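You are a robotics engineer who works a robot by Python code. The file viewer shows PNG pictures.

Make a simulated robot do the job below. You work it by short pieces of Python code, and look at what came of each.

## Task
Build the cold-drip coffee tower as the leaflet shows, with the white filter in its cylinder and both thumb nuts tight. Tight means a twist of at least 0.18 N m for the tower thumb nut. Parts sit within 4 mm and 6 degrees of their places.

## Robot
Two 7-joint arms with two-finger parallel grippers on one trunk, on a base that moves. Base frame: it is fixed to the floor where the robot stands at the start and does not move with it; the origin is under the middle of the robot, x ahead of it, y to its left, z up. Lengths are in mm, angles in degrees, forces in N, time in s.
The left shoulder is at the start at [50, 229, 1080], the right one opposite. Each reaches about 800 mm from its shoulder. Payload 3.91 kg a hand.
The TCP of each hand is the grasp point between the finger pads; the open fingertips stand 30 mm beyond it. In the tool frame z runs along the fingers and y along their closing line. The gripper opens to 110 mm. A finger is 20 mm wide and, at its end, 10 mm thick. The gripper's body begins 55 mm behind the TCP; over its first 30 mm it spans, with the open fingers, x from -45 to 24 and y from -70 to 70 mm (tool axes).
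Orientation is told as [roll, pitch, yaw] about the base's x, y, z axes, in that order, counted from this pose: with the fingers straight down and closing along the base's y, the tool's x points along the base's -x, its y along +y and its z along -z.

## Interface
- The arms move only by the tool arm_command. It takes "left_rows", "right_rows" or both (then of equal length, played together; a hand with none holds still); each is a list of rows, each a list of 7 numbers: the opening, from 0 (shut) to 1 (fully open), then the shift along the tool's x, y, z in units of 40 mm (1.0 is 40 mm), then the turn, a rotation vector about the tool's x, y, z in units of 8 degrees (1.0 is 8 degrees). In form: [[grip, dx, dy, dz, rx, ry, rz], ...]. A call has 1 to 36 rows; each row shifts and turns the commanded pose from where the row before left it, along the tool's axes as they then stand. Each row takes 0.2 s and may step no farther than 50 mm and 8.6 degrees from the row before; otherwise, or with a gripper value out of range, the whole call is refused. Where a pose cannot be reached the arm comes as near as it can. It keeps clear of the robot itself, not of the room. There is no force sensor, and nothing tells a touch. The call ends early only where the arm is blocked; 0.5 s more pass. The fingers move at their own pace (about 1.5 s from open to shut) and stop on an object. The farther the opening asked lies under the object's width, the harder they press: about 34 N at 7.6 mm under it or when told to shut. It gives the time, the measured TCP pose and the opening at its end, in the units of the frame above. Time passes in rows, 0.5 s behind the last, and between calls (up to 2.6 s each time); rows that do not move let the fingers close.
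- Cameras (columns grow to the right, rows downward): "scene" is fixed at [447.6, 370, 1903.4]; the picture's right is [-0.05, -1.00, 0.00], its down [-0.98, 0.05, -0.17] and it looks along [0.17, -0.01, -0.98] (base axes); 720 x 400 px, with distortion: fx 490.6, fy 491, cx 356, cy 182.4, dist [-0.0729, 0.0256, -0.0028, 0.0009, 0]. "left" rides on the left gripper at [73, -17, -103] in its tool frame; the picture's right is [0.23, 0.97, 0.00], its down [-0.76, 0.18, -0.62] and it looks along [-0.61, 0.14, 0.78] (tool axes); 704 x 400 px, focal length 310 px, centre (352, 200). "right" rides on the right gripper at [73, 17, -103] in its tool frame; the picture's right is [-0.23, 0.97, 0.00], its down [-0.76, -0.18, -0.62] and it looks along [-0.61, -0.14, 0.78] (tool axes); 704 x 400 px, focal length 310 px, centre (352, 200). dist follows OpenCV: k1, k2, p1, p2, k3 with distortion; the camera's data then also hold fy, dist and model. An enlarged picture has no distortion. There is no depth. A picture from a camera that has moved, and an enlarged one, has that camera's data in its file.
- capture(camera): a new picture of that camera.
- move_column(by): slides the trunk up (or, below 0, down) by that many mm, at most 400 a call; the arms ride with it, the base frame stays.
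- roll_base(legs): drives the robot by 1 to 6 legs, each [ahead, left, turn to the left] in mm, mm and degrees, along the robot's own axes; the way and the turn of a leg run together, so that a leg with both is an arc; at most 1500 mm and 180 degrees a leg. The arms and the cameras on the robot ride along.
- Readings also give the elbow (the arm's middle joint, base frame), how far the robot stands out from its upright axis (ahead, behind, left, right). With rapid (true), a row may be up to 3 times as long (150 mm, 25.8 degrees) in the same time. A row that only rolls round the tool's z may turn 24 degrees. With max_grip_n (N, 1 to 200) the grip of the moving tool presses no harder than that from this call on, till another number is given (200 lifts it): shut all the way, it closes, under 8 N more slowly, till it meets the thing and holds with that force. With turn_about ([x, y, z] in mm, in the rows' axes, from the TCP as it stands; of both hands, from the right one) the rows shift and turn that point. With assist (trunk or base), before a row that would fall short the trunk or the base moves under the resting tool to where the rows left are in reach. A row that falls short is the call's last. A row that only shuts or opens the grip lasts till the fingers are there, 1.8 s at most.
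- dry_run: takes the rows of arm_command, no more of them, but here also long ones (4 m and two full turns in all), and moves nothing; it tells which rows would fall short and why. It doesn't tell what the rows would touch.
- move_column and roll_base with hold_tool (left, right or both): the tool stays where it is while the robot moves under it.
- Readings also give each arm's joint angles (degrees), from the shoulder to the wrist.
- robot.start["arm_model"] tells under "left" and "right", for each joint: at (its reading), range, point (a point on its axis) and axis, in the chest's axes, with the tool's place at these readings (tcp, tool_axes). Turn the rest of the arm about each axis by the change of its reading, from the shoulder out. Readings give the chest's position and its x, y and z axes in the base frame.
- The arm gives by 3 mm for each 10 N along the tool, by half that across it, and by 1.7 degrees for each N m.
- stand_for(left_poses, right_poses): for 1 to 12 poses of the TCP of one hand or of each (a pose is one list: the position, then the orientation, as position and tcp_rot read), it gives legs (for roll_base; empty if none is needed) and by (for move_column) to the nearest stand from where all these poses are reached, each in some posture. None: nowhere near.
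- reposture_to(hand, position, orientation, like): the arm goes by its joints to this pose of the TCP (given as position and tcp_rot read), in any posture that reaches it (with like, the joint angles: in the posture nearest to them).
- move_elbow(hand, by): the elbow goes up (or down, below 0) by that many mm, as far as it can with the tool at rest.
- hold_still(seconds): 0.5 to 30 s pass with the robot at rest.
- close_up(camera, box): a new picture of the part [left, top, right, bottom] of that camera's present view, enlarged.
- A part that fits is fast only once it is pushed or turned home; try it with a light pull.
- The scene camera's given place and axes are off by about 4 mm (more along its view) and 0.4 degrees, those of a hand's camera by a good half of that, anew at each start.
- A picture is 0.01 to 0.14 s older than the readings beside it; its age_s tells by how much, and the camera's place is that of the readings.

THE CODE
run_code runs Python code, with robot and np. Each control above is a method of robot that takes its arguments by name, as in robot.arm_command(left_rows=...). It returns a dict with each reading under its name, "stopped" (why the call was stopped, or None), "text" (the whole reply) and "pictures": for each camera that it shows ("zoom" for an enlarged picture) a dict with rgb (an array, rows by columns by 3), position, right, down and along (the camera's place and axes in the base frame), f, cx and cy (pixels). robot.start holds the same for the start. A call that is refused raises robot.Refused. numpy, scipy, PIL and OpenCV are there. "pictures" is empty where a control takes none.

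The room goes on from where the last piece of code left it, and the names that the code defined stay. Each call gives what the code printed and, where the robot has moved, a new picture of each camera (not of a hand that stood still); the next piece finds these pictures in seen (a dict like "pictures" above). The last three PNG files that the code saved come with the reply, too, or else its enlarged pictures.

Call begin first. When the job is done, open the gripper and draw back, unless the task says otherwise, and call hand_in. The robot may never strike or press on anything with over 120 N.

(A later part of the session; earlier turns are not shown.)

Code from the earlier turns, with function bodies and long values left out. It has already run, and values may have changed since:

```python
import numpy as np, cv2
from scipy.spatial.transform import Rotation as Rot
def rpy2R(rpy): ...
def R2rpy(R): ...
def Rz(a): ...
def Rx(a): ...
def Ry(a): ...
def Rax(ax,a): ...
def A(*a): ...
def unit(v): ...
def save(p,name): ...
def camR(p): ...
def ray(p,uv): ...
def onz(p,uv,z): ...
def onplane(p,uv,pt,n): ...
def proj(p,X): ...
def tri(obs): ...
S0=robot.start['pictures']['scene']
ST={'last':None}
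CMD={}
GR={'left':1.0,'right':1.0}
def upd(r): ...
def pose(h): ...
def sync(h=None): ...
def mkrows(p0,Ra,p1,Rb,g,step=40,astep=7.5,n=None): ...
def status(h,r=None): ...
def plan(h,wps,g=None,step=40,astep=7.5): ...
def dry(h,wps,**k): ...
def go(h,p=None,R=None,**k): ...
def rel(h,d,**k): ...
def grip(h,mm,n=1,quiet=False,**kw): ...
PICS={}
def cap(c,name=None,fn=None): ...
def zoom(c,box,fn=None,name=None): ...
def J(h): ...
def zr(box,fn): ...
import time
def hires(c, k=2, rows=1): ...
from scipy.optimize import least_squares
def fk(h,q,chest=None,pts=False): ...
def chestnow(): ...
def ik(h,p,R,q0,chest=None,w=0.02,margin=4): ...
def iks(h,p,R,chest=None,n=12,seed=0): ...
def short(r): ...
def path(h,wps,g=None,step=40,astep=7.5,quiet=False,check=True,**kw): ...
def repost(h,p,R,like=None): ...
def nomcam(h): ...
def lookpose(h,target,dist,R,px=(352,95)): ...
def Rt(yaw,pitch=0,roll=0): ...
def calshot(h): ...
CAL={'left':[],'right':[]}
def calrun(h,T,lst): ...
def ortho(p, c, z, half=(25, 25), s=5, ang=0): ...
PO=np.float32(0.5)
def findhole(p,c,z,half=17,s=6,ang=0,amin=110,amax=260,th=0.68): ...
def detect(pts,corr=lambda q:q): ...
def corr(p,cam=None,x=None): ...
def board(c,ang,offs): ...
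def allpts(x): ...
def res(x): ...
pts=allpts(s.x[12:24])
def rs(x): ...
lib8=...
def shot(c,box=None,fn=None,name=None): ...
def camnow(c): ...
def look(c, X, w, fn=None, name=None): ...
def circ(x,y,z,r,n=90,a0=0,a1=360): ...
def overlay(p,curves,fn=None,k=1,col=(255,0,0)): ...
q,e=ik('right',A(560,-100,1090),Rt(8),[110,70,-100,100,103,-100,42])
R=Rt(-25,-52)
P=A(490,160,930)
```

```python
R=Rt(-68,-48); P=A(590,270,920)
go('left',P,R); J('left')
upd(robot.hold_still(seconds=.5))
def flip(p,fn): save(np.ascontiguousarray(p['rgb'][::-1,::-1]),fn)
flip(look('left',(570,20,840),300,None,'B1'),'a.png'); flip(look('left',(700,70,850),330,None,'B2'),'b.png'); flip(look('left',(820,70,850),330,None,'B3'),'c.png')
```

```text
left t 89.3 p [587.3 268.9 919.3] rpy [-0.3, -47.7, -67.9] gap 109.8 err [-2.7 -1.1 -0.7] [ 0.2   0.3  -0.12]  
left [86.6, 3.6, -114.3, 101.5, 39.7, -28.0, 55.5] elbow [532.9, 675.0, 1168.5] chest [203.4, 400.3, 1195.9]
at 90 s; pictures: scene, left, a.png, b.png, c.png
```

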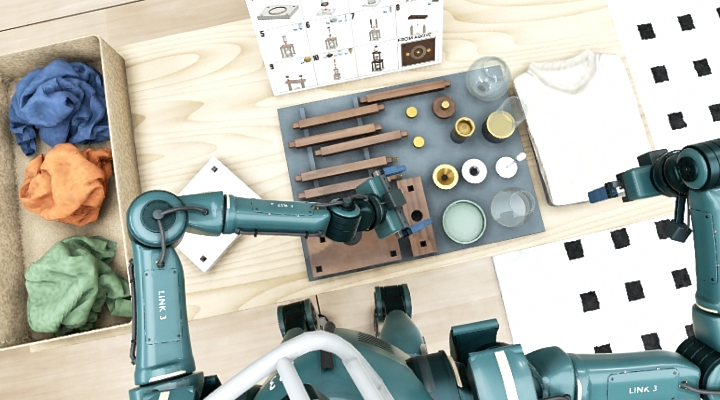

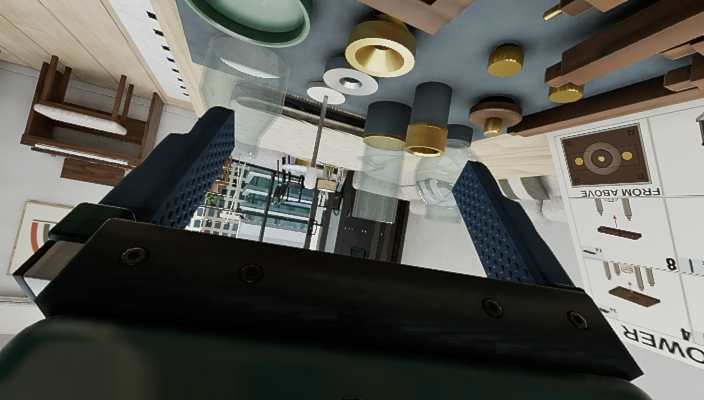

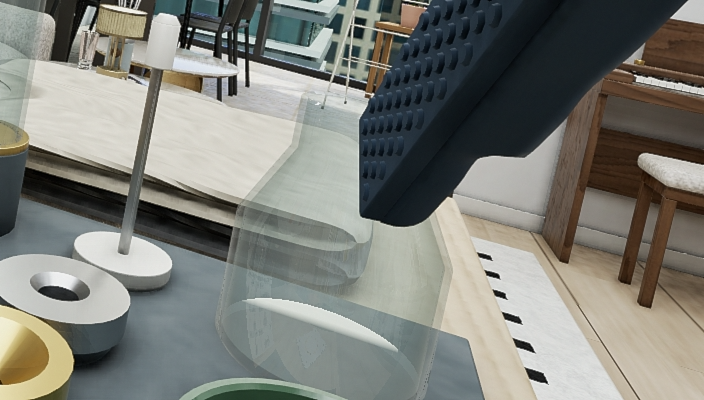

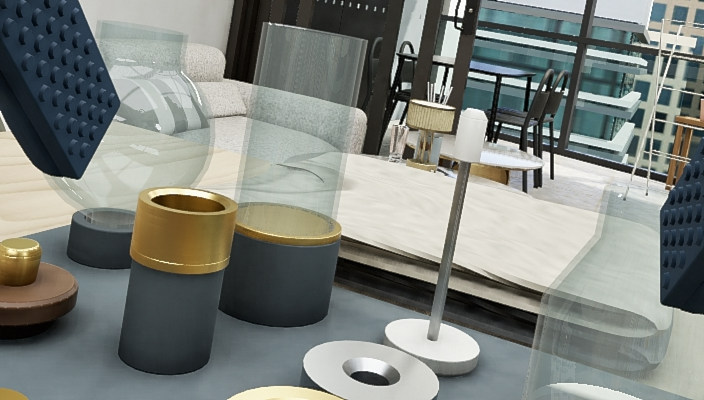

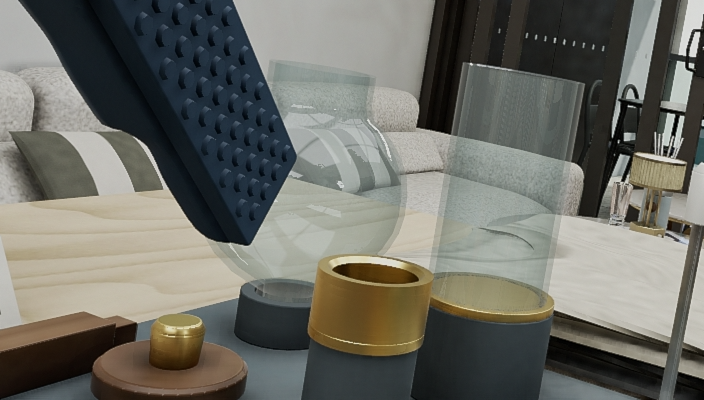

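```python
lib9=r'''
from scipy.ndimage import map_coordinates, gaussian_filter
def _sm(p,sg=0.8):
    if 'sm' not in p: p['sm']=[gaussian_filter(p['rgb'][...,c].astype(np.float32),sg) for c in range(3)]
    return p['sm']
def edges(p,X,X2,w=6,th=4):
    # X model points, X2 points a little further along the curve; gives found edge pixels, normals, mask
    u=proj(p,X); t=proj(p,X2)-u; t/=np.linalg.norm(t,axis=1)[:,None]+1e-12; n=np.c_[-t[:,1],t[:,0]]
    ss=np.arange(-w-1,w+1.01,.25); S=u[:,None]+ss[None,:,None]*n[:,None]-.5
    H,W=p['rgb'].shape[:2]; ok=(S[...,0].min(1)>0)&(S[...,0].max(1)<W-1)&(S[...,1].min(1)>0)&(S[...,1].max(1)<H-1)
    v=np.stack([map_coordinates(c,[S[...,1],S[...,0]],order=1) for c in _sm(p)],-1)
    g=np.linalg.norm(v[:,8:]-v[:,:-8],axis=-1)/2; s2=ss[4:-4]
    gw=g*np.exp(-(s2/(1.2*w))**2)[None]; k=gw.argmax(1); ok&=(g[np.arange(len(k)),k]>th)&(k>0)&(k<len(s2)-1)
    return u+s2[k][:,None]*n,n,ok
def fitmodel(model,x0,views,ws=(8,5,3),th=4,prior=None,verbose=True):
    # model(x,view) -> (X,X2)
    x=A(x0)
    for w in ws:
        E=[edges(p,*model(x,p),w=w,th=th) for p in views]
        def f(y):
            o=[((proj(p,model(y,p)[0])-e)*n).sum(1)[ok] for p,(e,n,ok) in zip(views,E)]
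            return np.concatenate(o+[(y-A(x0))/(A(prior) if prior is not None else 100.)])
        s=least_squares(f,x,loss='cauchy',f_scale=0.7); x=s.x
    r=s.fun[:-len(x)]
    if verbose: print(x,'n',[int(e[2].sum()) for e in E],'med',np.median(np.abs(r)).round(2),'inl',(np.abs(r)<1).mean().round(2))
    return x
def mcirc(x,p): return circ(*x),circ(*x,a0=1,a1=361)
def fitcirc(x0,views,**k): return fitmodel(mcirc,x0,views,**k)
def grid(ims,cols=2,k=1):
    h=max(i.shape[0] for i in ims); w=max(i.shape[1] for i in ims); rows=(len(ims)+cols-1)//cols
    G=np.zeros((rows*h,cols*w,3),np.uint8)
    for n,i in enumerate(ims): G[n//cols*h:n//cols*h+i.shape[0],n%cols*w:n%cols*w+i.shape[1]]=i
    return G if k==1 else cv2.resize(G,None,fx=k,fy=k,interpolation=cv2.INTER_AREA)
'''
exec(lib9)
C1=shot('scene',[420,145,560,250],None,'C1'); C2=shot('scene',[395,50,560,155],None,'C2')
A1,A2,A3,B1,B2,B3=[PICS[k] for k in 'A1 A2 A3 B1 B2 B3'.split()]
save(grid([C1['rgb'],C2['rgb']],1),'a.png')
```

```text
at 90 s; pictures: a.png
```

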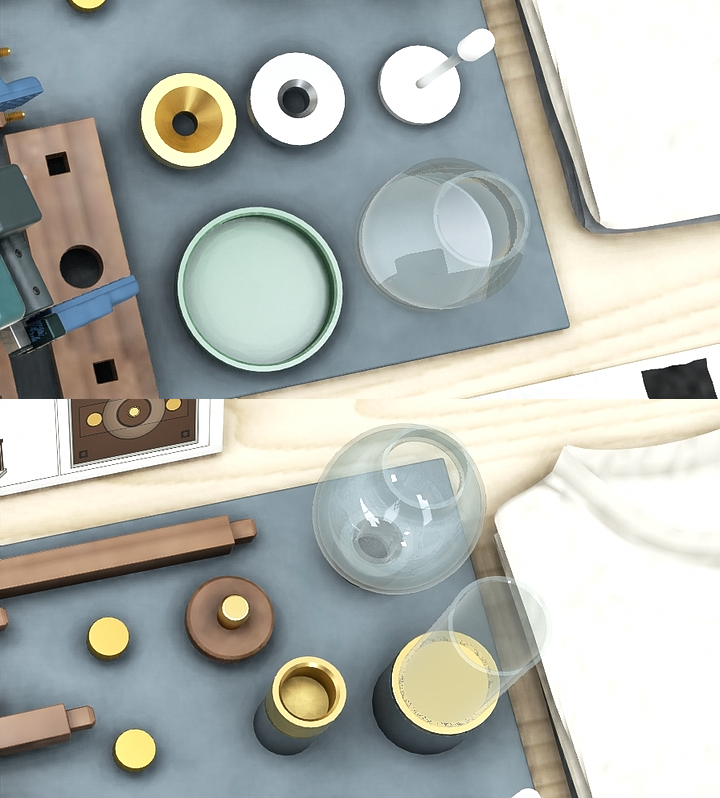

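```python
F=lambda u,v:(704-u,400-v)
G={}
def t(n,*o):
    X,e=tri(o); G[n]=X; print(n,X,e); return X
t('funnel',(C1,(188.5,119)),(A1,(621,141)))
t('cap',(C1,(297.5,99)),(A1,(521,210)),(A2,(358,120)),(B2,F(370,372)))
t('filt_disc',(C1,(420,85)),(A2,(244,178)),(B2,F(433,337)))
t('filt_top',(C1,(484,39)),(A3,(64,239)),(B2,F(475,111)))
t('valve',(C2,(311,291)),(A2,(527,312)),(B3,F(375,270)))
t('cyl_fl',(C2,(445,283)),(A3,(229,158)),(B3,F(485,296)))
t('cyl_top',(C2,(498,226)),(A3,(212,338)),(B3,F(523,72)))
t('globe_top',(C2,(425,69)),(A3,(361,350)),(B3,F(323,68)))
t('globe_c',(C2,(399,110)),(A3,(363,255)),(B3,F(302,195)))
t('lidknob',(C2,(235,209)),(A2,(664,287)),(B3,F(178,321)))
t('car_top',(C1,(481,218)),(A1,(272,320)))
t('matcorner',(C1,(569,327)),(A1,(149,152)))
print(onz(C1,(260,289),785), onz(C1,(425,241),775))
for n,r,V in [('funnel',27,[C1,A1,A2]),('cap',27,[C1,A1,A2,B2,B1]),('valve',20,[C2,A2,A3,B2,B3]),('cyl_fl',30,[C2,A2,A3]),('filt_disc',22,[C1,A1,A2,B1])]:
    print(n,end=' '); G[n+'_c']=fitcirc([*G[n],r],V,ws=(8,5,3))
print('coaster',end=' '); G['coaster_c']=fitcirc([*onz(C1,(260,289),785),48],[C1,A1],ws=(6,4,2))
cs=[circ(*G[k]) for k in G if k.endswith('_c') and len(G[k])==4]
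save(grid([overlay(p,cs) for p in (C1,C2,A1,A2,B2,B3)]),'a.png')
```

```text
funnel [652.6  163.39 787.04] [0.3, 0.3]
cap [661.98  95.19 787.21] [0.45, 1.24, 0.84, 1.82]
filt_disc [668.95  16.4  778.34] [0.35, 1.53, 1.26]
filt_top [669.86  15.85 898.07] [0.5, 1.21, 0.84]
valve [755.8  119.8  839.91] [0.36, 0.98, 1.23]
cyl_fl [764.21  30.97 814.4 ] [0.11, 0.94, 0.94]
cyl_top [763.63  32.08 922.68] [0.62, 1.8, 1.4]
globe_top [865.04  59.1  905.63] [0.47, 2.47, 2.21]
globe_c [867.1   57.62 841.79] [0.86, 0.26, 1.06]
lidknob [820.9  154.42 805.35] [0.32, 1.17, 1.44]
car_top [573.48  21.71 877.36] [1.21, 1.21]
matcorner [515.37 -62.83 768.31] [0.56, 0.56]
[546.27 127.97 785.  ] [572.07  22.1  775.  ]
funnel [652.93 162.94 783.76  29.36] n [90, 36, 29] med 0.23 inl 0.81
cap [661.53  95.07 788.78  29.19] n [90, 90, 90, 59, 67] med 0.49 inl 0.74
valve [754.65 118.55 841.12  20.  ] n [90, 76, 84, 90, 90] med 0.6 inl 0.65
cyl_fl [762.68  30.59 816.93  33.11] n [90, 90, 90] med 0.25 inl 0.89
filt_disc [669.2   15.19 777.73  24.94] n [90, 90, 90, 90] med 0.33 inl 0.77
coaster [546.79 127.   780.89  50.18] n [90, 43] med 0.18 inl 0.91
at 90 s; pictures: a.png
```

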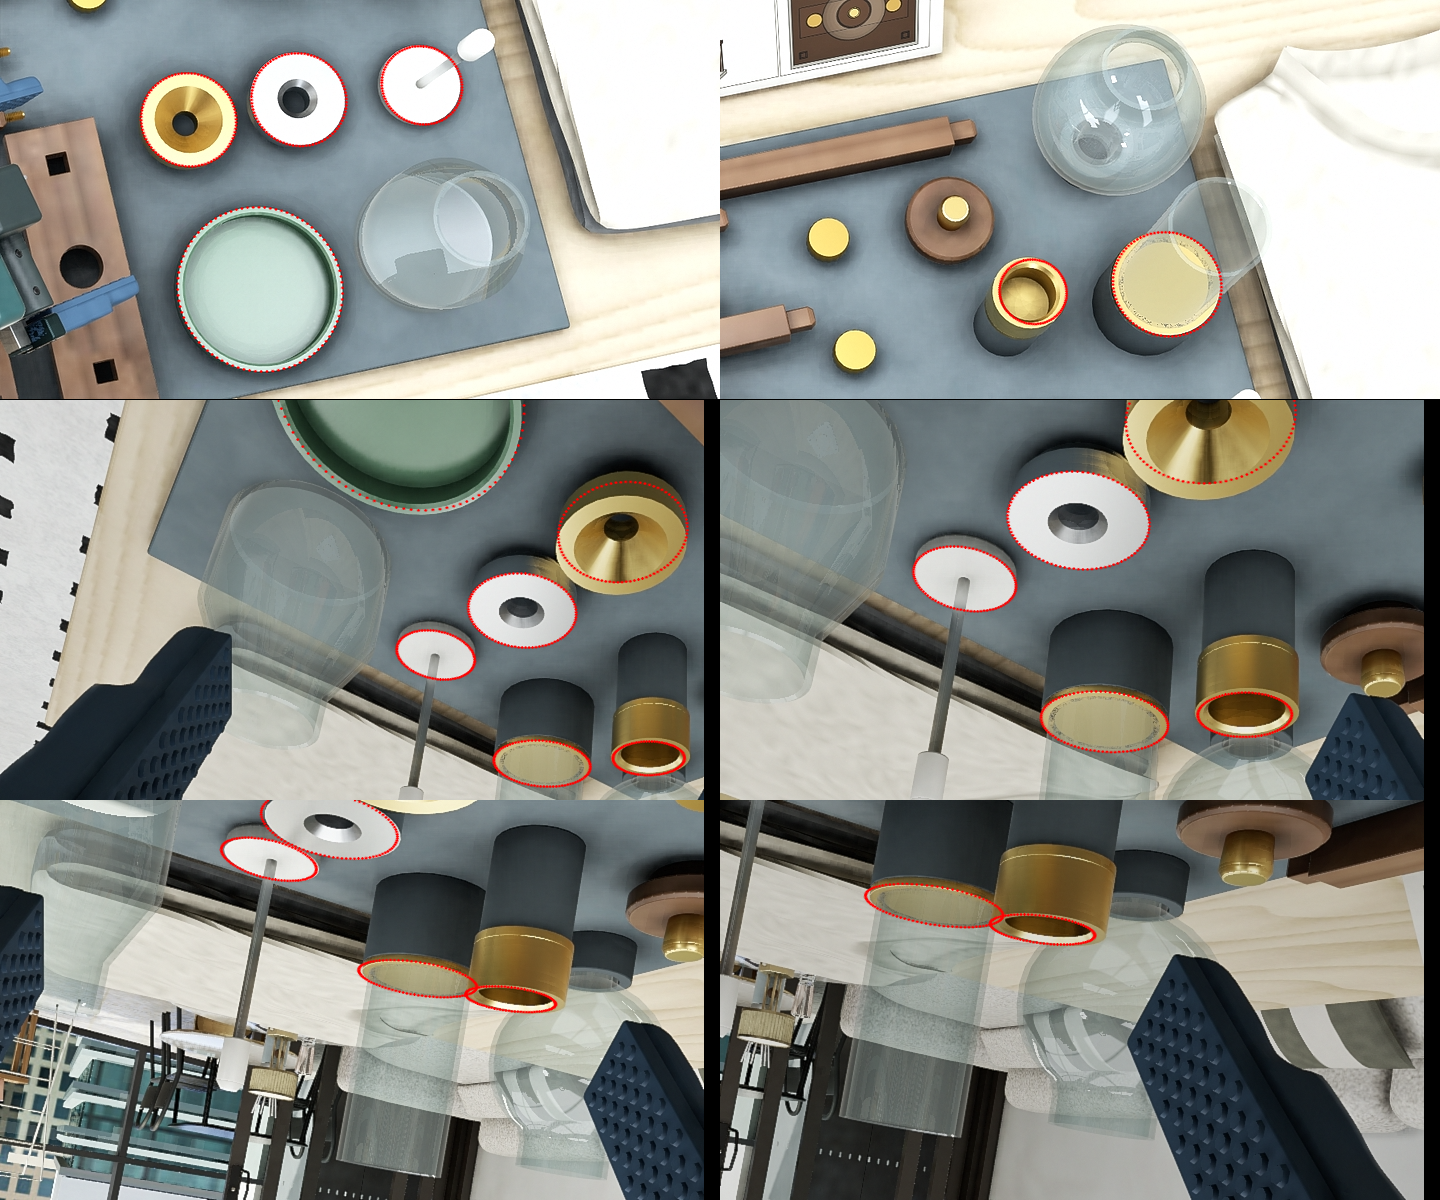

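```python
G['funnel_c']=fitcirc([653,163,791,29],[C1,A1,A2],ws=(5,3))
G['valve_c']=fitcirc([755.5,119.5,841,22],[C2,A2,A3,B2,B3],ws=(3,2))
G['coaster_c']=fitcirc([546.5,127.5,783,50],[C1,A1],ws=(3,2))
CL=[corr(q) for q in CAL['left']]; CR=[corr(q) for q in CAL['right']]
for r0 in (50.5,52,55,56):
    x=fitcirc([591,714,790,r0],CL[:8],ws=(2,1.5))
ims=[ortho(CL[i],(591,714),786,(95,115),3,46.65)[0] for i in (0,1,4,7)]
save(grid(ims),'a.png')
go('left',(560,400,1020),Rt(-30,-10))
```

```text
[650.62 164.17 794.43  29.12] n [90, 90, 62] med 0.25 inl 0.87
[754.09 120.3  840.98  21.86] n [90, 90, 87, 88, 85] med 0.38 inl 0.86
[546.78 127.08 781.23  50.16] n [90, 44] med 0.13 inl 0.89
[591.03 713.91 789.76  50.68] n [90, 90, 85, 84, 90, 90, 90, 90] med 0.39 inl 0.9
[590.99 713.99 790.45  51.82] n [88, 85, 83, 89, 90, 81, 72, 90] med 0.42 inl 0.88
[591.05 713.94 790.72  54.94] n [88, 90, 90, 90, 78, 90, 68, 90] med 0.28 inl 0.92
[590.98 714.11 789.8   55.53] n [86, 90, 90, 88, 71, 82, 87, 73] med 0.37 inl 0.94
left t 91.9 p [ 558.4  399.4 1019.1] rpy [-0.2, -10.1, -30.0] gap 109.8 err [-1.6 -0.6 -0.9] [-0.22  0.01 -0.03]
at 92 s; pictures: scene, left, a.png
```

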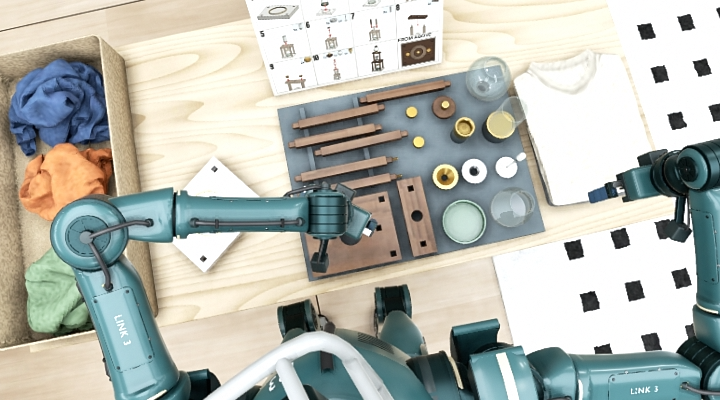

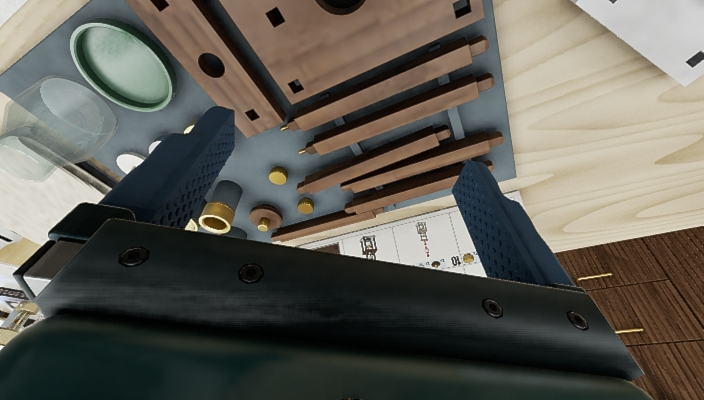

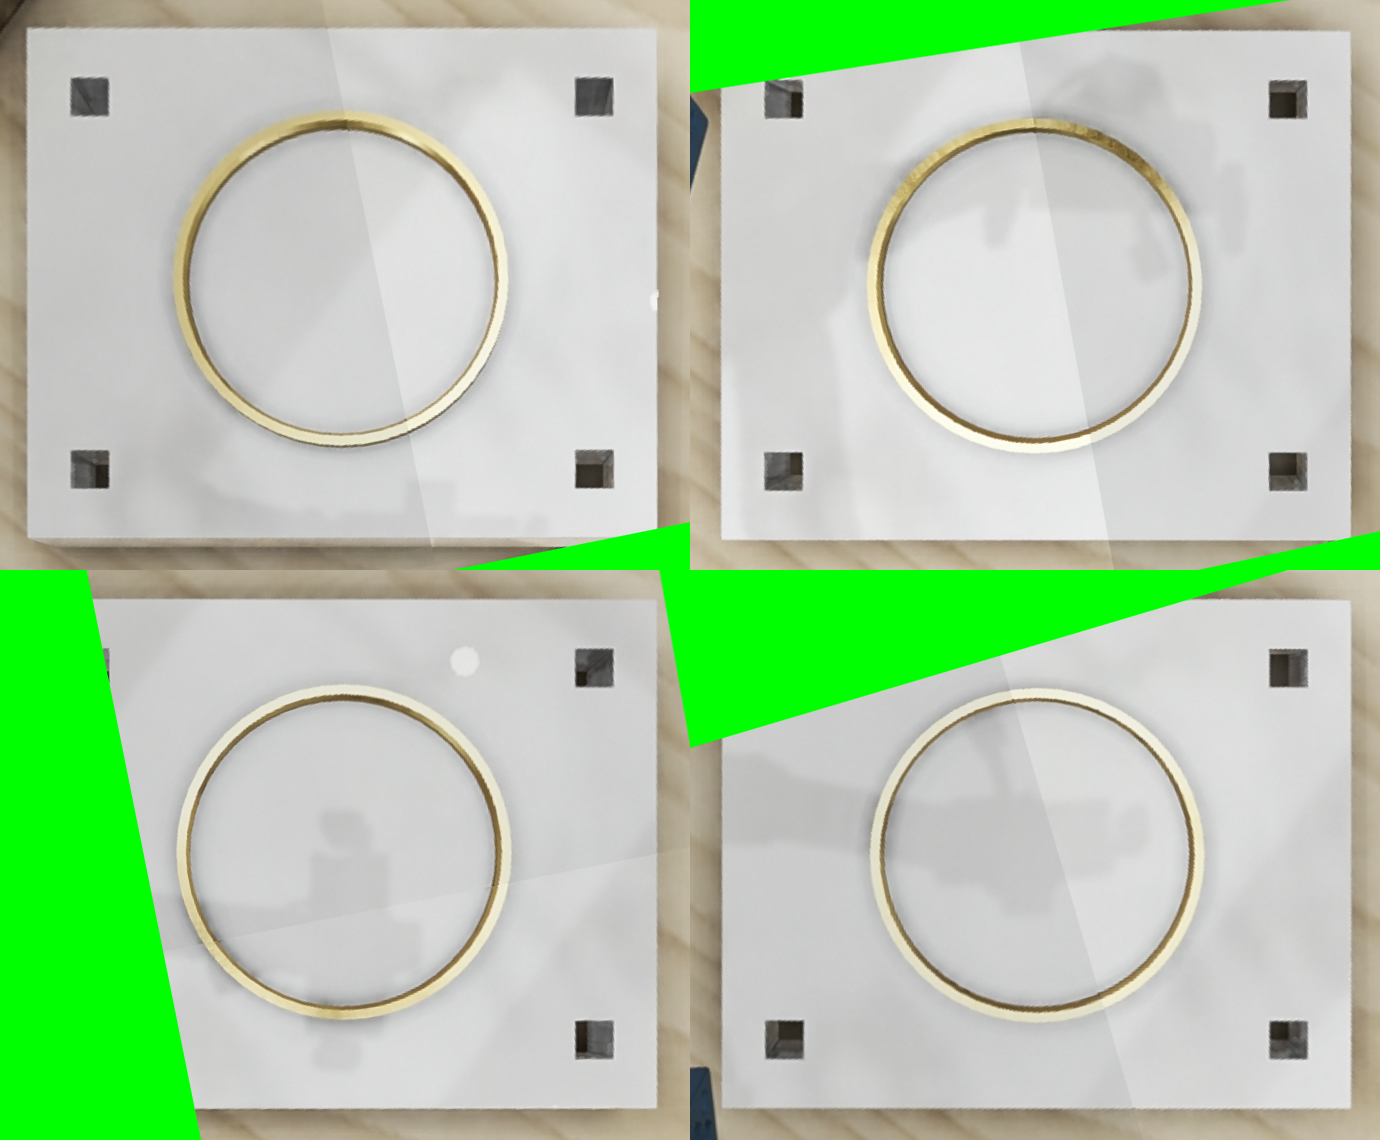

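```python
lib10=r'''
def fine(h,tol=0.35,atol=0.15,n=4,quiet=False):
    # null the error between the wanted and the measured pose (free air only)
    for i in range(n):
        p,R=pose(h); c,Rc=CMD[h]
        rv=np.degrees(Rot.from_matrix(R.T@Rc).as_rotvec()); d=c-p
        if i>0 and np.abs(d).max()<=tol and np.abs(rv).max()<=atol: break
        if i==0:
            upd(robot.hold_still(seconds=0.5)); continue
        if np.linalg.norm(d)>8: print('fine: large error',d); break
        upd(robot.arm_command(**{h+'_rows':[[GR[h],*[float(x) for x in R.T@d/40],*[float(x) for x in rv/8]],[GR[h],0,0,0,0,0,0]]}))
    if not quiet: status(h)
def slice_(p,c,ex,ey,half=(60,60),s=5,step=10,fn=None,mark=True):
    # picture of the plane through c: right = ex, up = ey; with a mm grid
    a,b=half; ex=unit(ex); ey=unit(ey)
    I,Jj=np.meshgrid(np.arange(int(2*b*s)),np.arange(int(2*a*s)),indexing='ij')
    X=A(c)+np.multiply.outer((Jj+.5)/s-a,ex)+np.multiply.outer(b-(I+.5)/s,ey)
    uv=proj(p,X).astype(np.float32)-PO
    im=cv2.remap(p['rgb'],uv[...,0],uv[...,1],cv2.INTER_CUBIC,borderValue=(0,90,0))
    if mark:
        for u in np.arange(-(a//step)*step,a+.1,step):
            for v in np.arange(-(b//step)*step,b+.1,step):
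                cv2.circle(im,(int(((u+a)*s-.5)*16),int(((b-v)*s-.5)*16)),16,(255,0,0) if (u!=0 and v!=0) else (255,255,0),-1,cv2.LINE_AA,4)
    if fn: save(im,fn)
    return im
EZ=A(0,0,1)
def side(p,c,half=(60,60),s=5,step=10,fn=None,mark=True):
    v=A(c)-p['position']; v[2]=0; v=unit(v)
    return slice_(p,c,np.cross(v,EZ),EZ,half,s,step,fn,mark)
'''
exec(lib10)
go('left',(600,480,1000),Rt(-90,-65)); fine('left'); J('left')
go('right',(600,230,1010),Rt(0)); fine('right')
P,R=pose('right'); p=look('left',P+A(0,0,30),300); im1=slice_(p,P+A(0,55,20),(-1,0,0),EZ,(90,70),4)
go('right',None,Rt(90)); fine('right')
P,R=pose('right'); p=look('left',P+A(0,0,30),300); im2=slice_(p,P+A(0,0,20),(-1,0,0),EZ,(90,70),4)
save(grid([im1,im2]),'a.png')
```

```text
left t 94.5 p [597.8 481.  999.1] rpy [-0.7, -65.1, -89.3] gap 109.8 err [-2.2  1.  -0.9] [-0.1   0.29  0.07]  
left t 96.9 p [ 600.5  482.  1001.4] rpy [-0.7, -64.4, -89.0] gap 109.8 err [0.5 2.  1.4] [0.6  0.3  0.37]  
left [69.0, 47.9, -85.0, 107.2, 130.8, -41.0, -67.8] elbow [403.8, 876.5, 1119.4] chest [202.9, 401.6, 1197.2]
right t 99.2 p [ 599.9  231.5 1007.8] rpy [0.0, 0.1, 0.3] gap 110.0 err [-0.1  1.5 -2.2] [-0.   0.1  0.3]  
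right t 101.2 p [ 600.   229.7 1009.1] rpy [-0.1, -0.3, -0.1] gap 110.0 err [ 0.  -0.3 -0.9] [-0.1 -0.3 -0.1]  
right t 104.0 p [ 600.5  229.1 1009.2] rpy [-0.2, -0.3, 90.2] gap 110.0 err [ 0.5 -0.9 -0.8] [ 0.3 -0.2  0.2]  
right t 106.0 p [ 601.9  229.5 1009.9] rpy [-0.2, -0.2, 90.0] gap 110.0 err [ 1.9 -0.5 -0.1] [ 0.2 -0.2 -0. ]
at 106 s; pictures: scene, right, left, a.png
```

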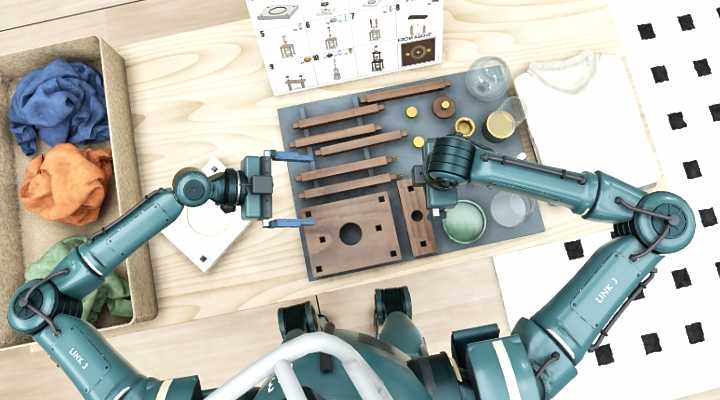

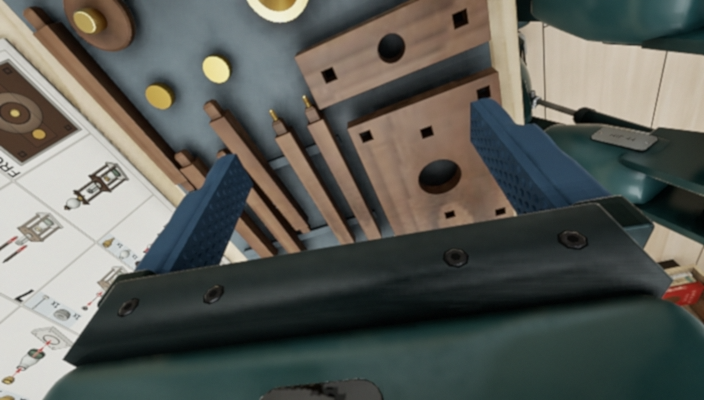

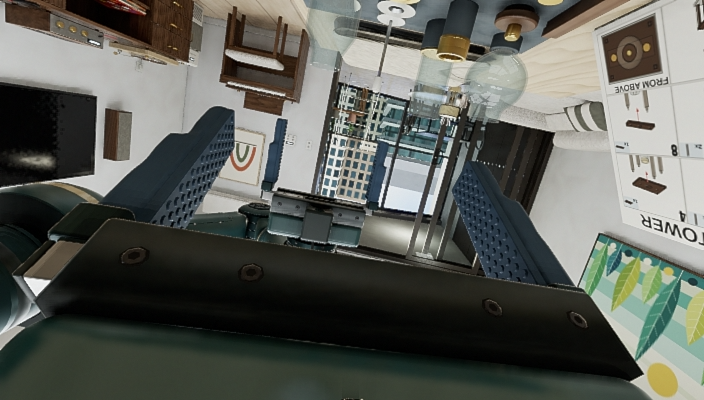

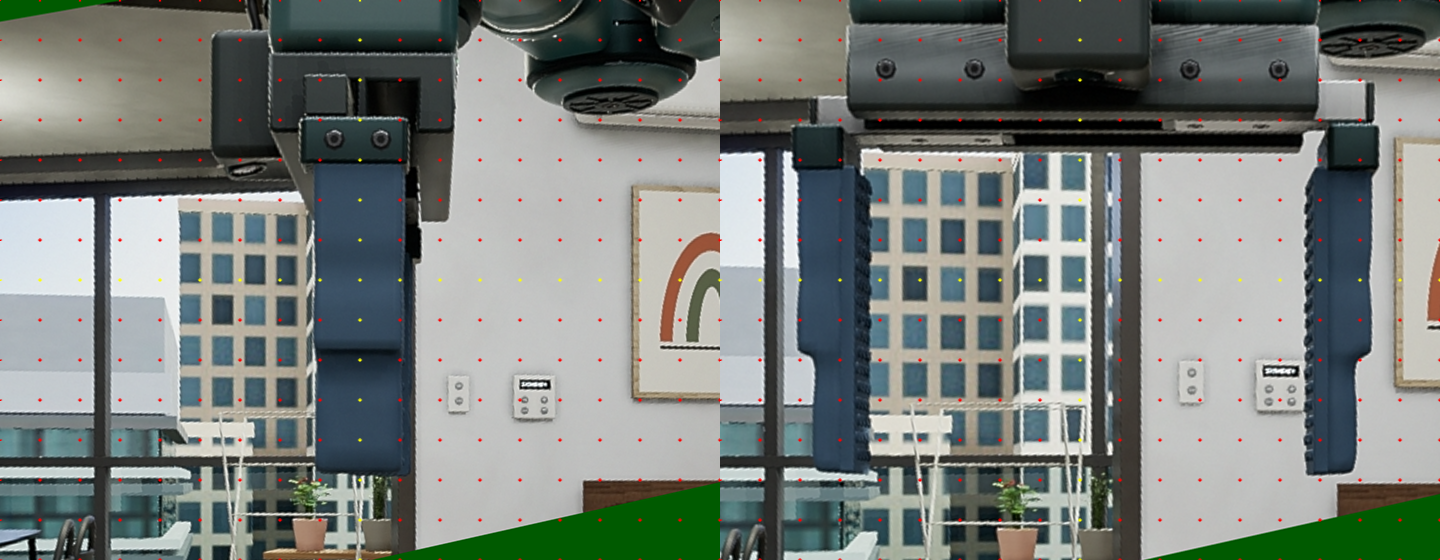

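```python
def show(h,tag=''):
    p,R=pose(h); c=CMD[h]; r=ST['last']
    print(tag,r['time_s'],p-c[0],np.degrees(Rot.from_matrix(R@c[1].T).as_rotvec()),r['chest position'],r[h+'_joint angles'])
for i in range(4): upd(robot.hold_still(seconds=1)); show('right','hold')
for i in range(3): upd(robot.arm_command(right_rows=[[1,0,0,0,0,0,0]]*3)); show('right','zero')
for d in [(1,0,0)]*4+[(-1,0,0)]*4+[(0,0,-2)]*4+[(0,0,2)]*4:
    rel('right',d,quiet=True,check=False); show('right',d)
```

```text
hold 107.0 [ 1.9 -0.4 -0.1] [ 0.2 -0.2 -0. ] [203.3, 402.4, 1207.1] [92.5, 59.0, -94.4, 124.2, 89.7, -87.2, -17.6]
hold 108.0 [ 1.9 -0.4 -0.1] [ 0.2 -0.2 -0. ] [203.3, 402.4, 1207.1] [92.5, 59.1, -94.4, 124.2, 89.7, -87.2, -17.6]
hold 109.0 [ 1.9 -0.4 -0.1] [ 0.2 -0.2 -0. ] [203.3, 402.4, 1207.1] [92.5, 59.1, -94.4, 124.2, 89.7, -87.2, -17.6]
hold 110.0 [ 1.9 -0.4 -0.1] [ 0.2 -0.2 -0. ] [203.3, 402.4, 1207.1] [92.5, 59.0, -94.4, 124.2, 89.7, -87.2, -17.6]
zero 110.7 [ 1.9 -0.4 -0.1] [ 0.2 -0.2 -0. ] [203.3, 402.4, 1207.1] [92.5, 59.0, -94.4, 124.2, 89.7, -87.2, -17.6]
zero 111.4 [ 1.9 -0.4 -0.1] [ 0.2 -0.2 -0. ] [203.3, 402.4, 1207.1] [92.5, 59.1, -94.4, 124.2, 89.7, -87.2, -17.6]
zero 112.1 [ 1.9 -0.4 -0.1] [ 0.2 -0.2 -0. ] [203.3, 402.4, 1207.1] [92.5, 59.0, -94.4, 124.2, 89.7, -87.2, -17.6]
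(1, 0, 0) 112.5 [-0.3 -1.4 -0.6] [ 0.2 -0.2 -0. ] [203.3, 402.4, 1207.1] [92.5, 59.0, -94.4, 124.0, 89.7, -87.2, -17.7]
(1, 0, 0) 113.1 [ 0.8 -0.1 -0.6] [ 0.2 -0.2  0.1] [203.3, 402.4, 1207.1] [92.5, 58.9, -94.3, 123.6, 89.8, -87.2, -18.0]
(1, 0, 0) 113.5 [ 1.4 -0.7  0. ] [ 0.2 -0.2  0.1] [203.3, 402.4, 1207.1] [92.5, 58.8, -94.3, 123.4, 89.8, -87.2, -18.1]
(1, 0, 0) 114.0 [1.4 0.2 0.6] [ 0.2 -0.2 -0. ] [203.4, 402.4, 1207.1] [92.5, 58.5, -94.3, 123.1, 89.8, -87.2, -18.1]
(-1, 0, 0) 114.6 [ 0.5  0.1 -0.2] [ 0.2 -0.2 -0. ] [203.3, 402.4, 1207.1] [92.5, 58.7, -94.3, 123.5, 89.8, -87.2, -17.9]
(-1, 0, 0) 115.1 [-0.1  1.  -1.1] [ 0.2 -0.2 -0. ] [203.3, 402.4, 1207.1] [92.5, 58.8, -94.3, 123.7, 89.7, -87.2, -17.8]
(-1, 0, 0) 115.6 [ 1.2  0.4 -0.5] [ 0.2 -0.2 -0. ] [203.3, 402.4, 1207.1] [92.4, 58.8, -94.2, 123.9, 89.7, -87.2, -17.6]
(-1, 0, 0) 115.9 [ 2.2  0.3 -0.6] [ 0.2 -0.2 -0. ] [203.3, 402.4, 1207.1] [92.4, 58.8, -94.2, 123.9, 89.7, -87.2, -17.6]
(0, 0, -2) 116.5 [2.  0.6 0.9] [ 0.2 -0.2 -0. ] [203.3, 402.4, 1207.1] [92.3, 58.8, -94.3, 123.9, 89.5, -87.1, -17.6]
(0, 0, -2) 116.9 [ 1.3 -0.3  1.1] [ 0.2 -0.2 -0. ] [203.4, 402.3, 1207.1] [92.0, 58.8, -94.5, 123.9, 89.2, -86.9, -17.6]
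(0, 0, -2) 117.5 [ 0.5 -0.3  0.7] [ 0.2 -0.2 -0. ] [203.3, 402.4, 1207.1] [91.8, 58.8, -94.6, 123.9, 89.0, -86.7, -17.6]
(0, 0, -2) 117.9 [ 1.2 -0.6  0.5] [ 0.2 -0.2 -0. ] [203.3, 402.3, 1207.1] [91.5, 58.9, -94.7, 124.1, 88.6, -86.5, -17.5]
(0, 0, 2) 118.4 [ 0.9  1.  -0.7] [ 0.2 -0.2 -0. ] [203.3, 402.4, 1207.1] [91.6, 58.9, -94.6, 124.1, 88.8, -86.6, -17.5]
(0, 0, 2) 118.9 [ 0.2  0.  -0.5] [ 0.3 -0.2 -0. ] [203.3, 402.4, 1207.1] [91.9, 58.9, -94.4, 124.1, 89.1, -86.8, -17.5]
(0, 0, 2) 119.4 [ 0.8  0.3 -0.2] [ 0.3 -0.2 -0. ] [203.3, 402.4, 1207.1] [92.1, 58.9, -94.2, 124.2, 89.4, -87.1, -17.5]
(0, 0, 2) 120.0 [ 0.4  0.2 -1.4] [ 0.3 -0.2 -0. ] [203.3, 402.4, 1207.1] [92.2, 58.9, -94.1, 124.1, 89.6, -87.3, -17.5]
at 120 s; pictures: scene
```

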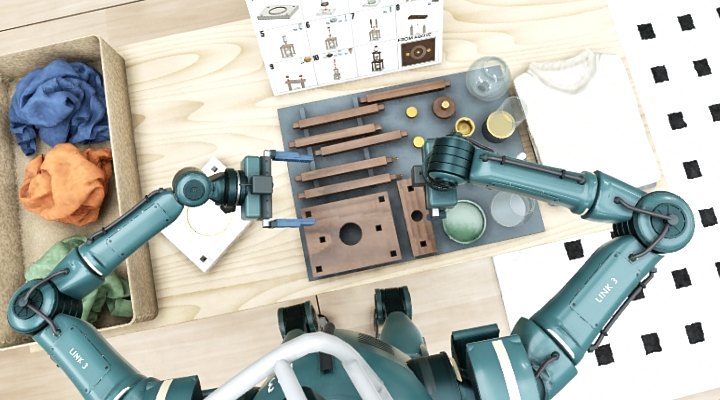

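```python
def campose(h,p=None):
    p=p or cap(h); c,M=nomcam(h); R=camR(p).T@M
    U,_,V=np.linalg.svd(R); R=U@V
    return A(p['position'])-R@c,R
def show(h,tag=''):
    c=CMD[h]; r=ST['last']; o=[]
    for p,R in (pose(h),campose(h),fk(h,r[h+'_joint angles'])):
        o+=[p-c[0],np.degrees(Rot.from_matrix(R@c[1].T).as_rotvec())]
    print(tag,*o)
t=time.time()
for d in [(1,0,0)]*4+[(-1,0,0)]*4+[(0,0,-2)]*3+[(0,0,2)]*3+[(0,-30,0),(30,0,0),(0,0,-30),(-30,30,30)]:
    rel('right',d,quiet=True,check=False); show('right',d)
print(time.time()-t)
```

```text
(1, 0, 0) [0.7 0.8 0.3] [ 0.2 -0.2 -0. ] [ 0.62  0.08 -0.41] [ 0.25 -0.23  0.08] [0.44 1.66 0.  ] [ 0.25 -0.25 -0.06]
(1, 0, 0) [2.  0.4 0.4] [ 0.2 -0.2 -0. ] [ 1.29  1.32 -0.51] [ 0.18 -0.2  -0.03] [0.46 2.25 0.  ] [ 0.26 -0.17  0.13]
(1, 0, 0) [ 0.7  0.1 -0.6] [ 0.2 -0.2 -0. ] [ 2.26  0.96 -0.21] [ 0.27 -0.15 -0.07] [1.06 1.65 0.  ] [ 0.26 -0.19  0.03]
(1, 0, 0) [-0.3  0.1 -0.7] [ 0.2 -0.2 -0. ] [ 1.15  0.97 -0.21] [ 0.27 -0.15 -0.06] [-0.04  1.65  0.  ] [ 0.26 -0.19 -0.07]
(-1, 0, 0) [ 0.6  0.2 -0.7] [ 0.2 -0.2 -0. ] [ 2.16  1.07 -0.31] [ 0.27 -0.16 -0.06] [0.96 1.65 0.  ] [ 0.26 -0.19 -0.07]
(-1, 0, 0) [ 2.2 -0.1  0.4] [ 0.2 -0.2 -0. ] [ 1.57  1.43 -0.12] [ 0.24 -0.23 -0.04] [0.78 2.15 0.  ] [ 0.23 -0.27  0.14]
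(-1, 0, 0) [ 1.4 -0.1 -1.4] [ 0.3 -0.2 -0. ] [ 1.11  1.22 -1.  ] [ 0.19 -0.2  -0.04] [1.05 0.81 0.04] [ 0.25 -0.27  0.04]
(-1, 0, 0) [ 1.7 -0.4 -0.9] [ 0.2 -0.2 -0. ] [ 2.16  0.65 -0.09] [ 0.2  -0.19 -0.01] [ 1.78  2.18 -0.07] [ 0.29 -0.24  0.04]
(0, 0, -2) [0.3 0.1 0.6] [ 0.2 -0.2 -0. ] [ 0.75  0.94 -0.52] [ 0.19 -0.12 -0.03] [ 0.79  1.73 -0.17] [ 0.25 -0.22  0.05]
(0, 0, -2) [ 0.2 -0.4 -0.9] [ 0.2 -0.2 -0. ] [ 0.88  0.7  -1.18] [ 0.29 -0.17 -0.05] [ 0.72  1.7  -0.34] [ 0.25 -0.19  0.06]
(0, 0, -2) [ 0.4 -0.8 -1.7] [ 0.2 -0.2 -0. ] [ 1.39  0.03 -1.5 ] [ 0.18 -0.22  0.01] [ 0.68  1.66 -1.  ] [ 0.25 -0.21  0.08]
(0, 0, 2) [-0.3  1.  -0.5] [ 0.3 -0.2 -0. ] [ 1.54  1.05 -0.61] [ 0.32 -0.26 -0.06] [ 0.59  1.66 -0.9 ] [ 0.21 -0.19  0.07]
(0, 0, 2) [ 0.7 -0.3 -0.6] [ 0.3 -0.2 -0. ] [0.49 0.59 0.76] [ 0.21 -0.3   0.04] [0.4  2.12 0.25] [ 0.27 -0.25  0.15]
(0, 0, 2) [ 0.1 -0.9  0.9] [ 0.3 -0.2 -0. ] [-0.42  1.28 -0.9 ] [ 0.27 -0.18 -0.05] [-0.49  1.93 -0.21] [ 0.28 -0.24  0.05]
(0, -30, 0) [0.3 0.1 0.2] [ 0.3 -0.2  0.1] [1.32 1.15 0.  ] [ 0.19 -0.19  0.01] [0.22 1.94 0.12] [ 0.27 -0.26  0.06]
(30, 0, 0) [ 1.4  1.8 -0.5] [0.1 0.  0.1] [ 1.05  2.46 -1.83] [ 0.26 -0.14 -0.  ] [ 0.64  3.52 -0.95] [ 0.24 -0.09  0.06]
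(0, 0, -30) [ 0.9  3.2 -2.1] [ 0.2 -0.3  0.1] [ 0.17  1.92 -0.41] [ 0.19 -0.16 -0.06] [-0.37  3.42  0.11] [ 0.25 -0.16 -0.  ]
(-30, 30, 30) [-1.8  1.2 -1. ] [ 0.2 -0.4  0.1] [-2.12  0.86  0.08] [ 0.15 -0.32 -0.01] [-1.35  0.17  0.58] [ 0.15 -0.38  0.06]
28.29720401763916
at 129 s; pictures: scene
```

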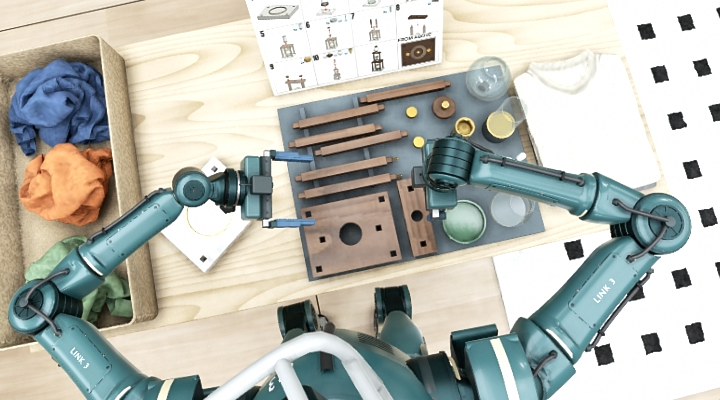

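```python
lib11=r'''
def best(h,p=None):
    p1,R1=pose(h); p2,R2=campose(h,p)
    R=Rot.from_matrix([R1,R2]).mean([1,3]).as_matrix()
    return 0.4*p1+0.6*p2,R
def fine(h,tol=0.5,n=2,quiet=False):
    upd(robot.hold_still(seconds=0.5))
    for i in range(n+1):
        p,R=best(h); c,Rc=CMD[h]
        rv=np.degrees(Rot.from_matrix(R.T@Rc).as_rotvec()); d=c-p
        if i==n or (np.abs(d).max()<=tol and np.abs(rv).max()<=.2): break
        if np.linalg.norm(d)>8: print('fine: large error',d); break
        k=0.9 if i==0 else 0.6
        upd(robot.arm_command(**{h+'_rows':[[GR[h],*[float(x) for x in k*R.T@d/40],*[float(x) for x in k*rv/8]],[GR[h],0,0,0,0,0,0]]}))
    if not quiet: print('fine',h,p,R2rpy(R),'err',-d,-R@rv)
    return p,R
def shot(c,box=None,fn=None,name=None):
    p=cap(c) if box is None else zoom(c,box)
    p['cam']=c
    if c!='scene':
        P,R=best(c,p); c0,M=nomcam(c); p['tcp']=(P,R); p['position']=P+R@c0; p['right'],p['down'],p['along']=M@R.T
    p=corr(p)
    if fn: save(p,fn)
    if name: PICS[name]=p
    return p
def walkto(x,y,hd,**kw):
    x0,y0,h0=ST['last']['robot x, y, heading']; d=Rz(-(h0+hd)/2)@A(x-x0,y-y0,0)
    r=upd(robot.roll_base(legs=[[float(d[0]),float(d[1]),float(hd-h0)]],**kw)); sync(); print(r['robot x, y, heading'],r['stopped'],r['time_s']); return r
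'''
exec(lib11)
go('left',(460,680,1090),Rt(-10,-10)); go('right',(600,150,1080),Rt(8))
walkto(205,500,20); J('left'); J('right')
```

```text
left t 132.2 p [ 462.   679.7 1093.5] rpy [0.1, -9.4, -10.0] gap 109.8 err [ 2.  -0.3  3.5] [0.2  0.57 0.02]  
right t 134.7 p [ 600.3  150.7 1079.7] rpy [0.2, -0.2, 8.2] gap 110.0 err [ 0.3  0.7 -0.3] [ 0.23 -0.17  0.2 ]  
[203.5, 481.3, 17.5] stopped in leg 1: the robot was blocked (the scanner: something stands in the base's way); the commanded pose is now the measured one 139.1
left [117.7, 75.2, -98.9, 144.1, 101.2, -89.0, 51.4] elbow [180.1, 1020.1, 1249.0] chest [205.9, 480.0, 1206.6]
right [96.1, 72.6, -84.0, 123.3, 98.1, -98.6, 50.3] elbow [515.6, 33.6, 1221.8] chest [205.9, 480.0, 1206.6]
at 139 s; pictures: scene, right, left
```

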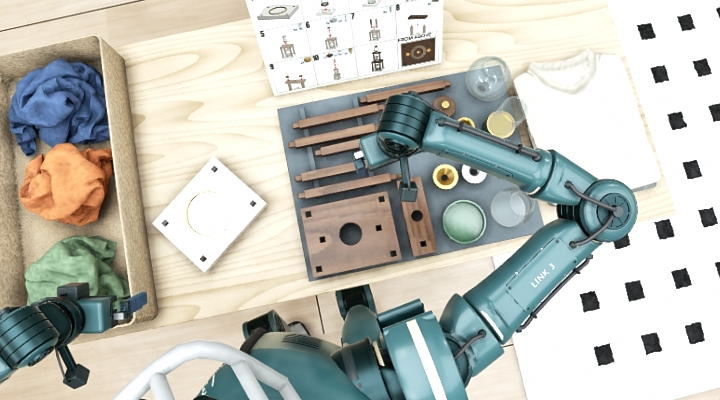

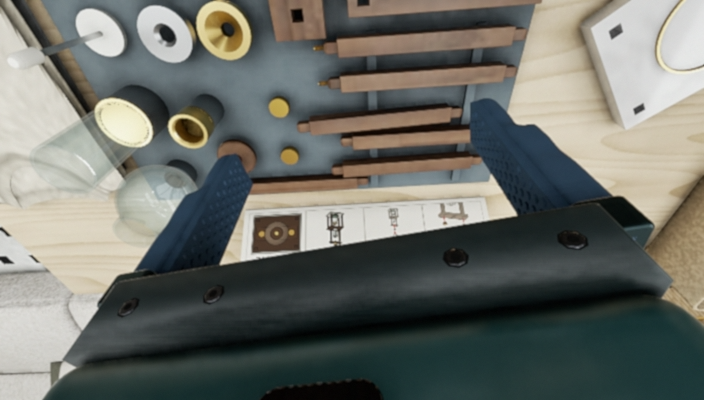

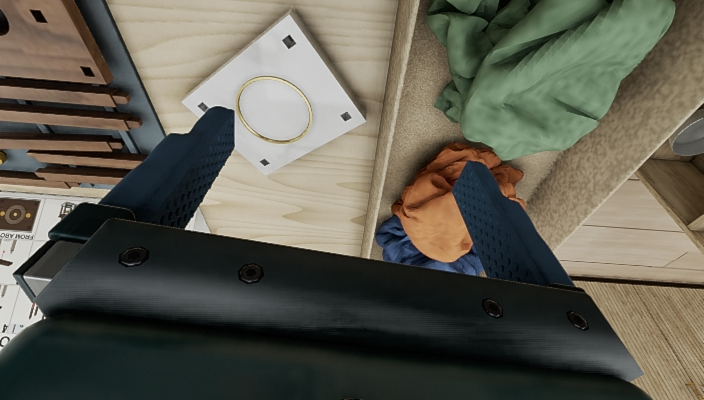

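```python
def holecheck(p,keys,th=0.72):
    out={}
    for n in keys:
        b,im=findhole(p,pts[n],pts[n][2],half=16,th=th,ang=46.65 if n[0]=='b' else 9.1)
        if b is not None: out[n]=b[0]-pts[n]; print(n,out[n][:2],round(b[1],1),round(b[2],1))
    return out
p=look('left',(591,714,786),330); holecheck(p,['b0','b1','b2','b3'])
go('right',(547,127,900),Rt(9)); fine('right'); J('right')
p=look('right',(547,127,781),260,'a.png','D1')
x=fitcirc([547,127,781,50],[p],ws=(5,3),prior=[50,50,.01,50])
x=fitcirc([547,127,781,50],[p,C1,A1],ws=(5,3))
overlay(p,[circ(*x)],'a.png');
```

```text
b0 [ 0.68 -1.1 ] 12.8 13.0
b3 [ 0.73 -0.8 ] 12.8 12.8
right t 141.0 p [548.5 126.6 899.8] rpy [0.3, 0.1, 9.2] gap 110.0 err [ 1.5 -0.4 -0.2] [0.28 0.15 0.2 ]  
fine right [545.98 127.62 900.03] [-0.41 -0.18  9.07] err [-1.02  0.62  0.03] [-0.38 -0.24  0.07]
right [78.4, 110.8, -107.2, 130.7, 73.5, -66.4, 31.3] elbow [324.6, -32.2, 1216.6] chest [204.8, 480.7, 1202.1]
[547.28 126.44 781.    49.61] n [78] med 0.56 inl 0.68
[546.86 126.92 780.72  50.1 ] n [79, 90, 44] med 0.46 inl 0.71
at 143 s; pictures: scene, right, a.png
```

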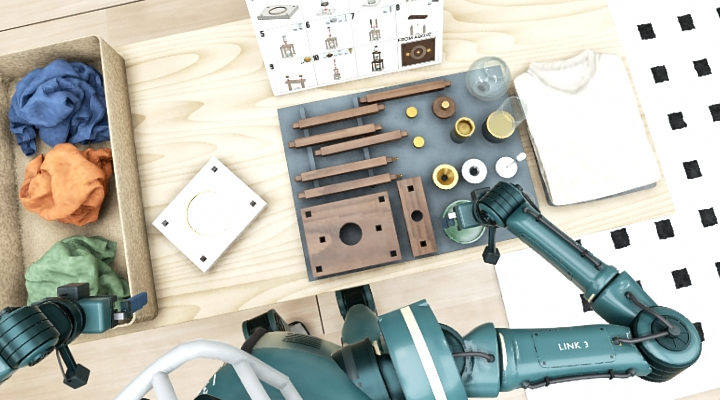

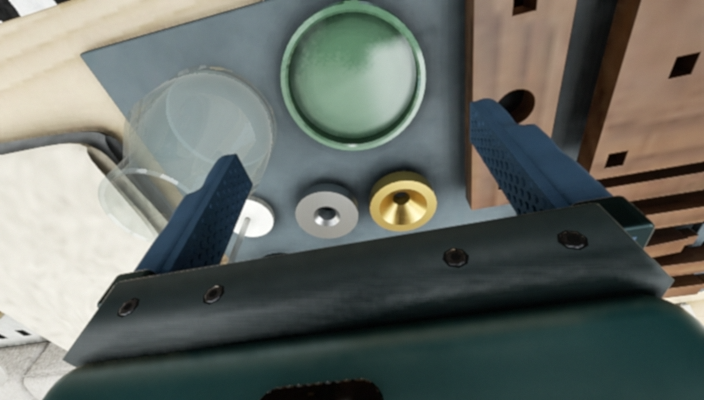

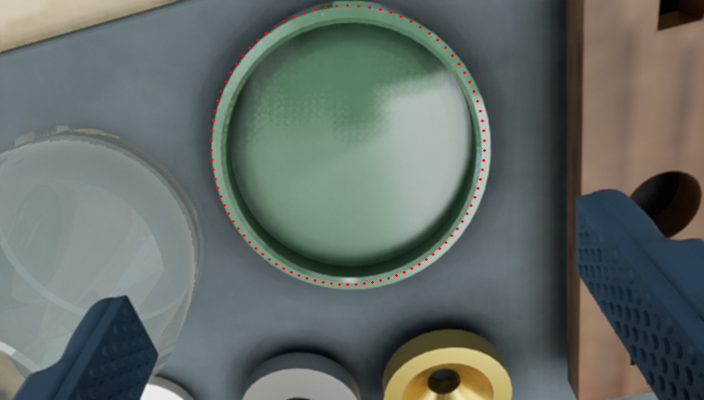

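```python
x=fitcirc([547,127.5,785,50],[PICS['D1'],A1],ws=(3,2))
go('right',(547,127.5,900),Rt(-90)); fine('right'); J('right')
p=look('right',(547,127,781),260,None,'D2')
x=fitcirc(x,[PICS['D1'],p,A1],ws=(4,2)); x2=fitcirc(x,[PICS['D1'],p,A1,C1],ws=(3,2))
save(grid([overlay(q,[circ(*x)]) for q in (PICS['D1'],p,A1,C1)]),'a.png')
```

```text
[546.   128.16 786.89  49.72] n [89, 48] med 0.25 inl 0.82
right t 146.2 p [545.9 126.2 900.3] rpy [0.0, -0.2, -90.3] gap 110.0 err [-1.1 -1.3  0.3] [-0.2  0.  -0.3]  
fine right [545.91 127.05 898.59] [  0.06   0.3  -89.64] err [-1.09 -0.45 -1.41] [ 0.3  -0.06  0.36]
right [81.4, 111.9, -107.5, 130.8, 75.4, -68.6, 128.4] elbow [317.7, -32.6, 1201.8] chest [204.7, 480.5, 1194.1]
[546.08 128.33 786.15  49.74] n [90, 90, 48] med 0.45 inl 0.89
[546.17 128.25 786.06  49.84] n [90, 90, 48, 90] med 0.27 inl 0.92
at 148 s; pictures: scene, right, a.png
```

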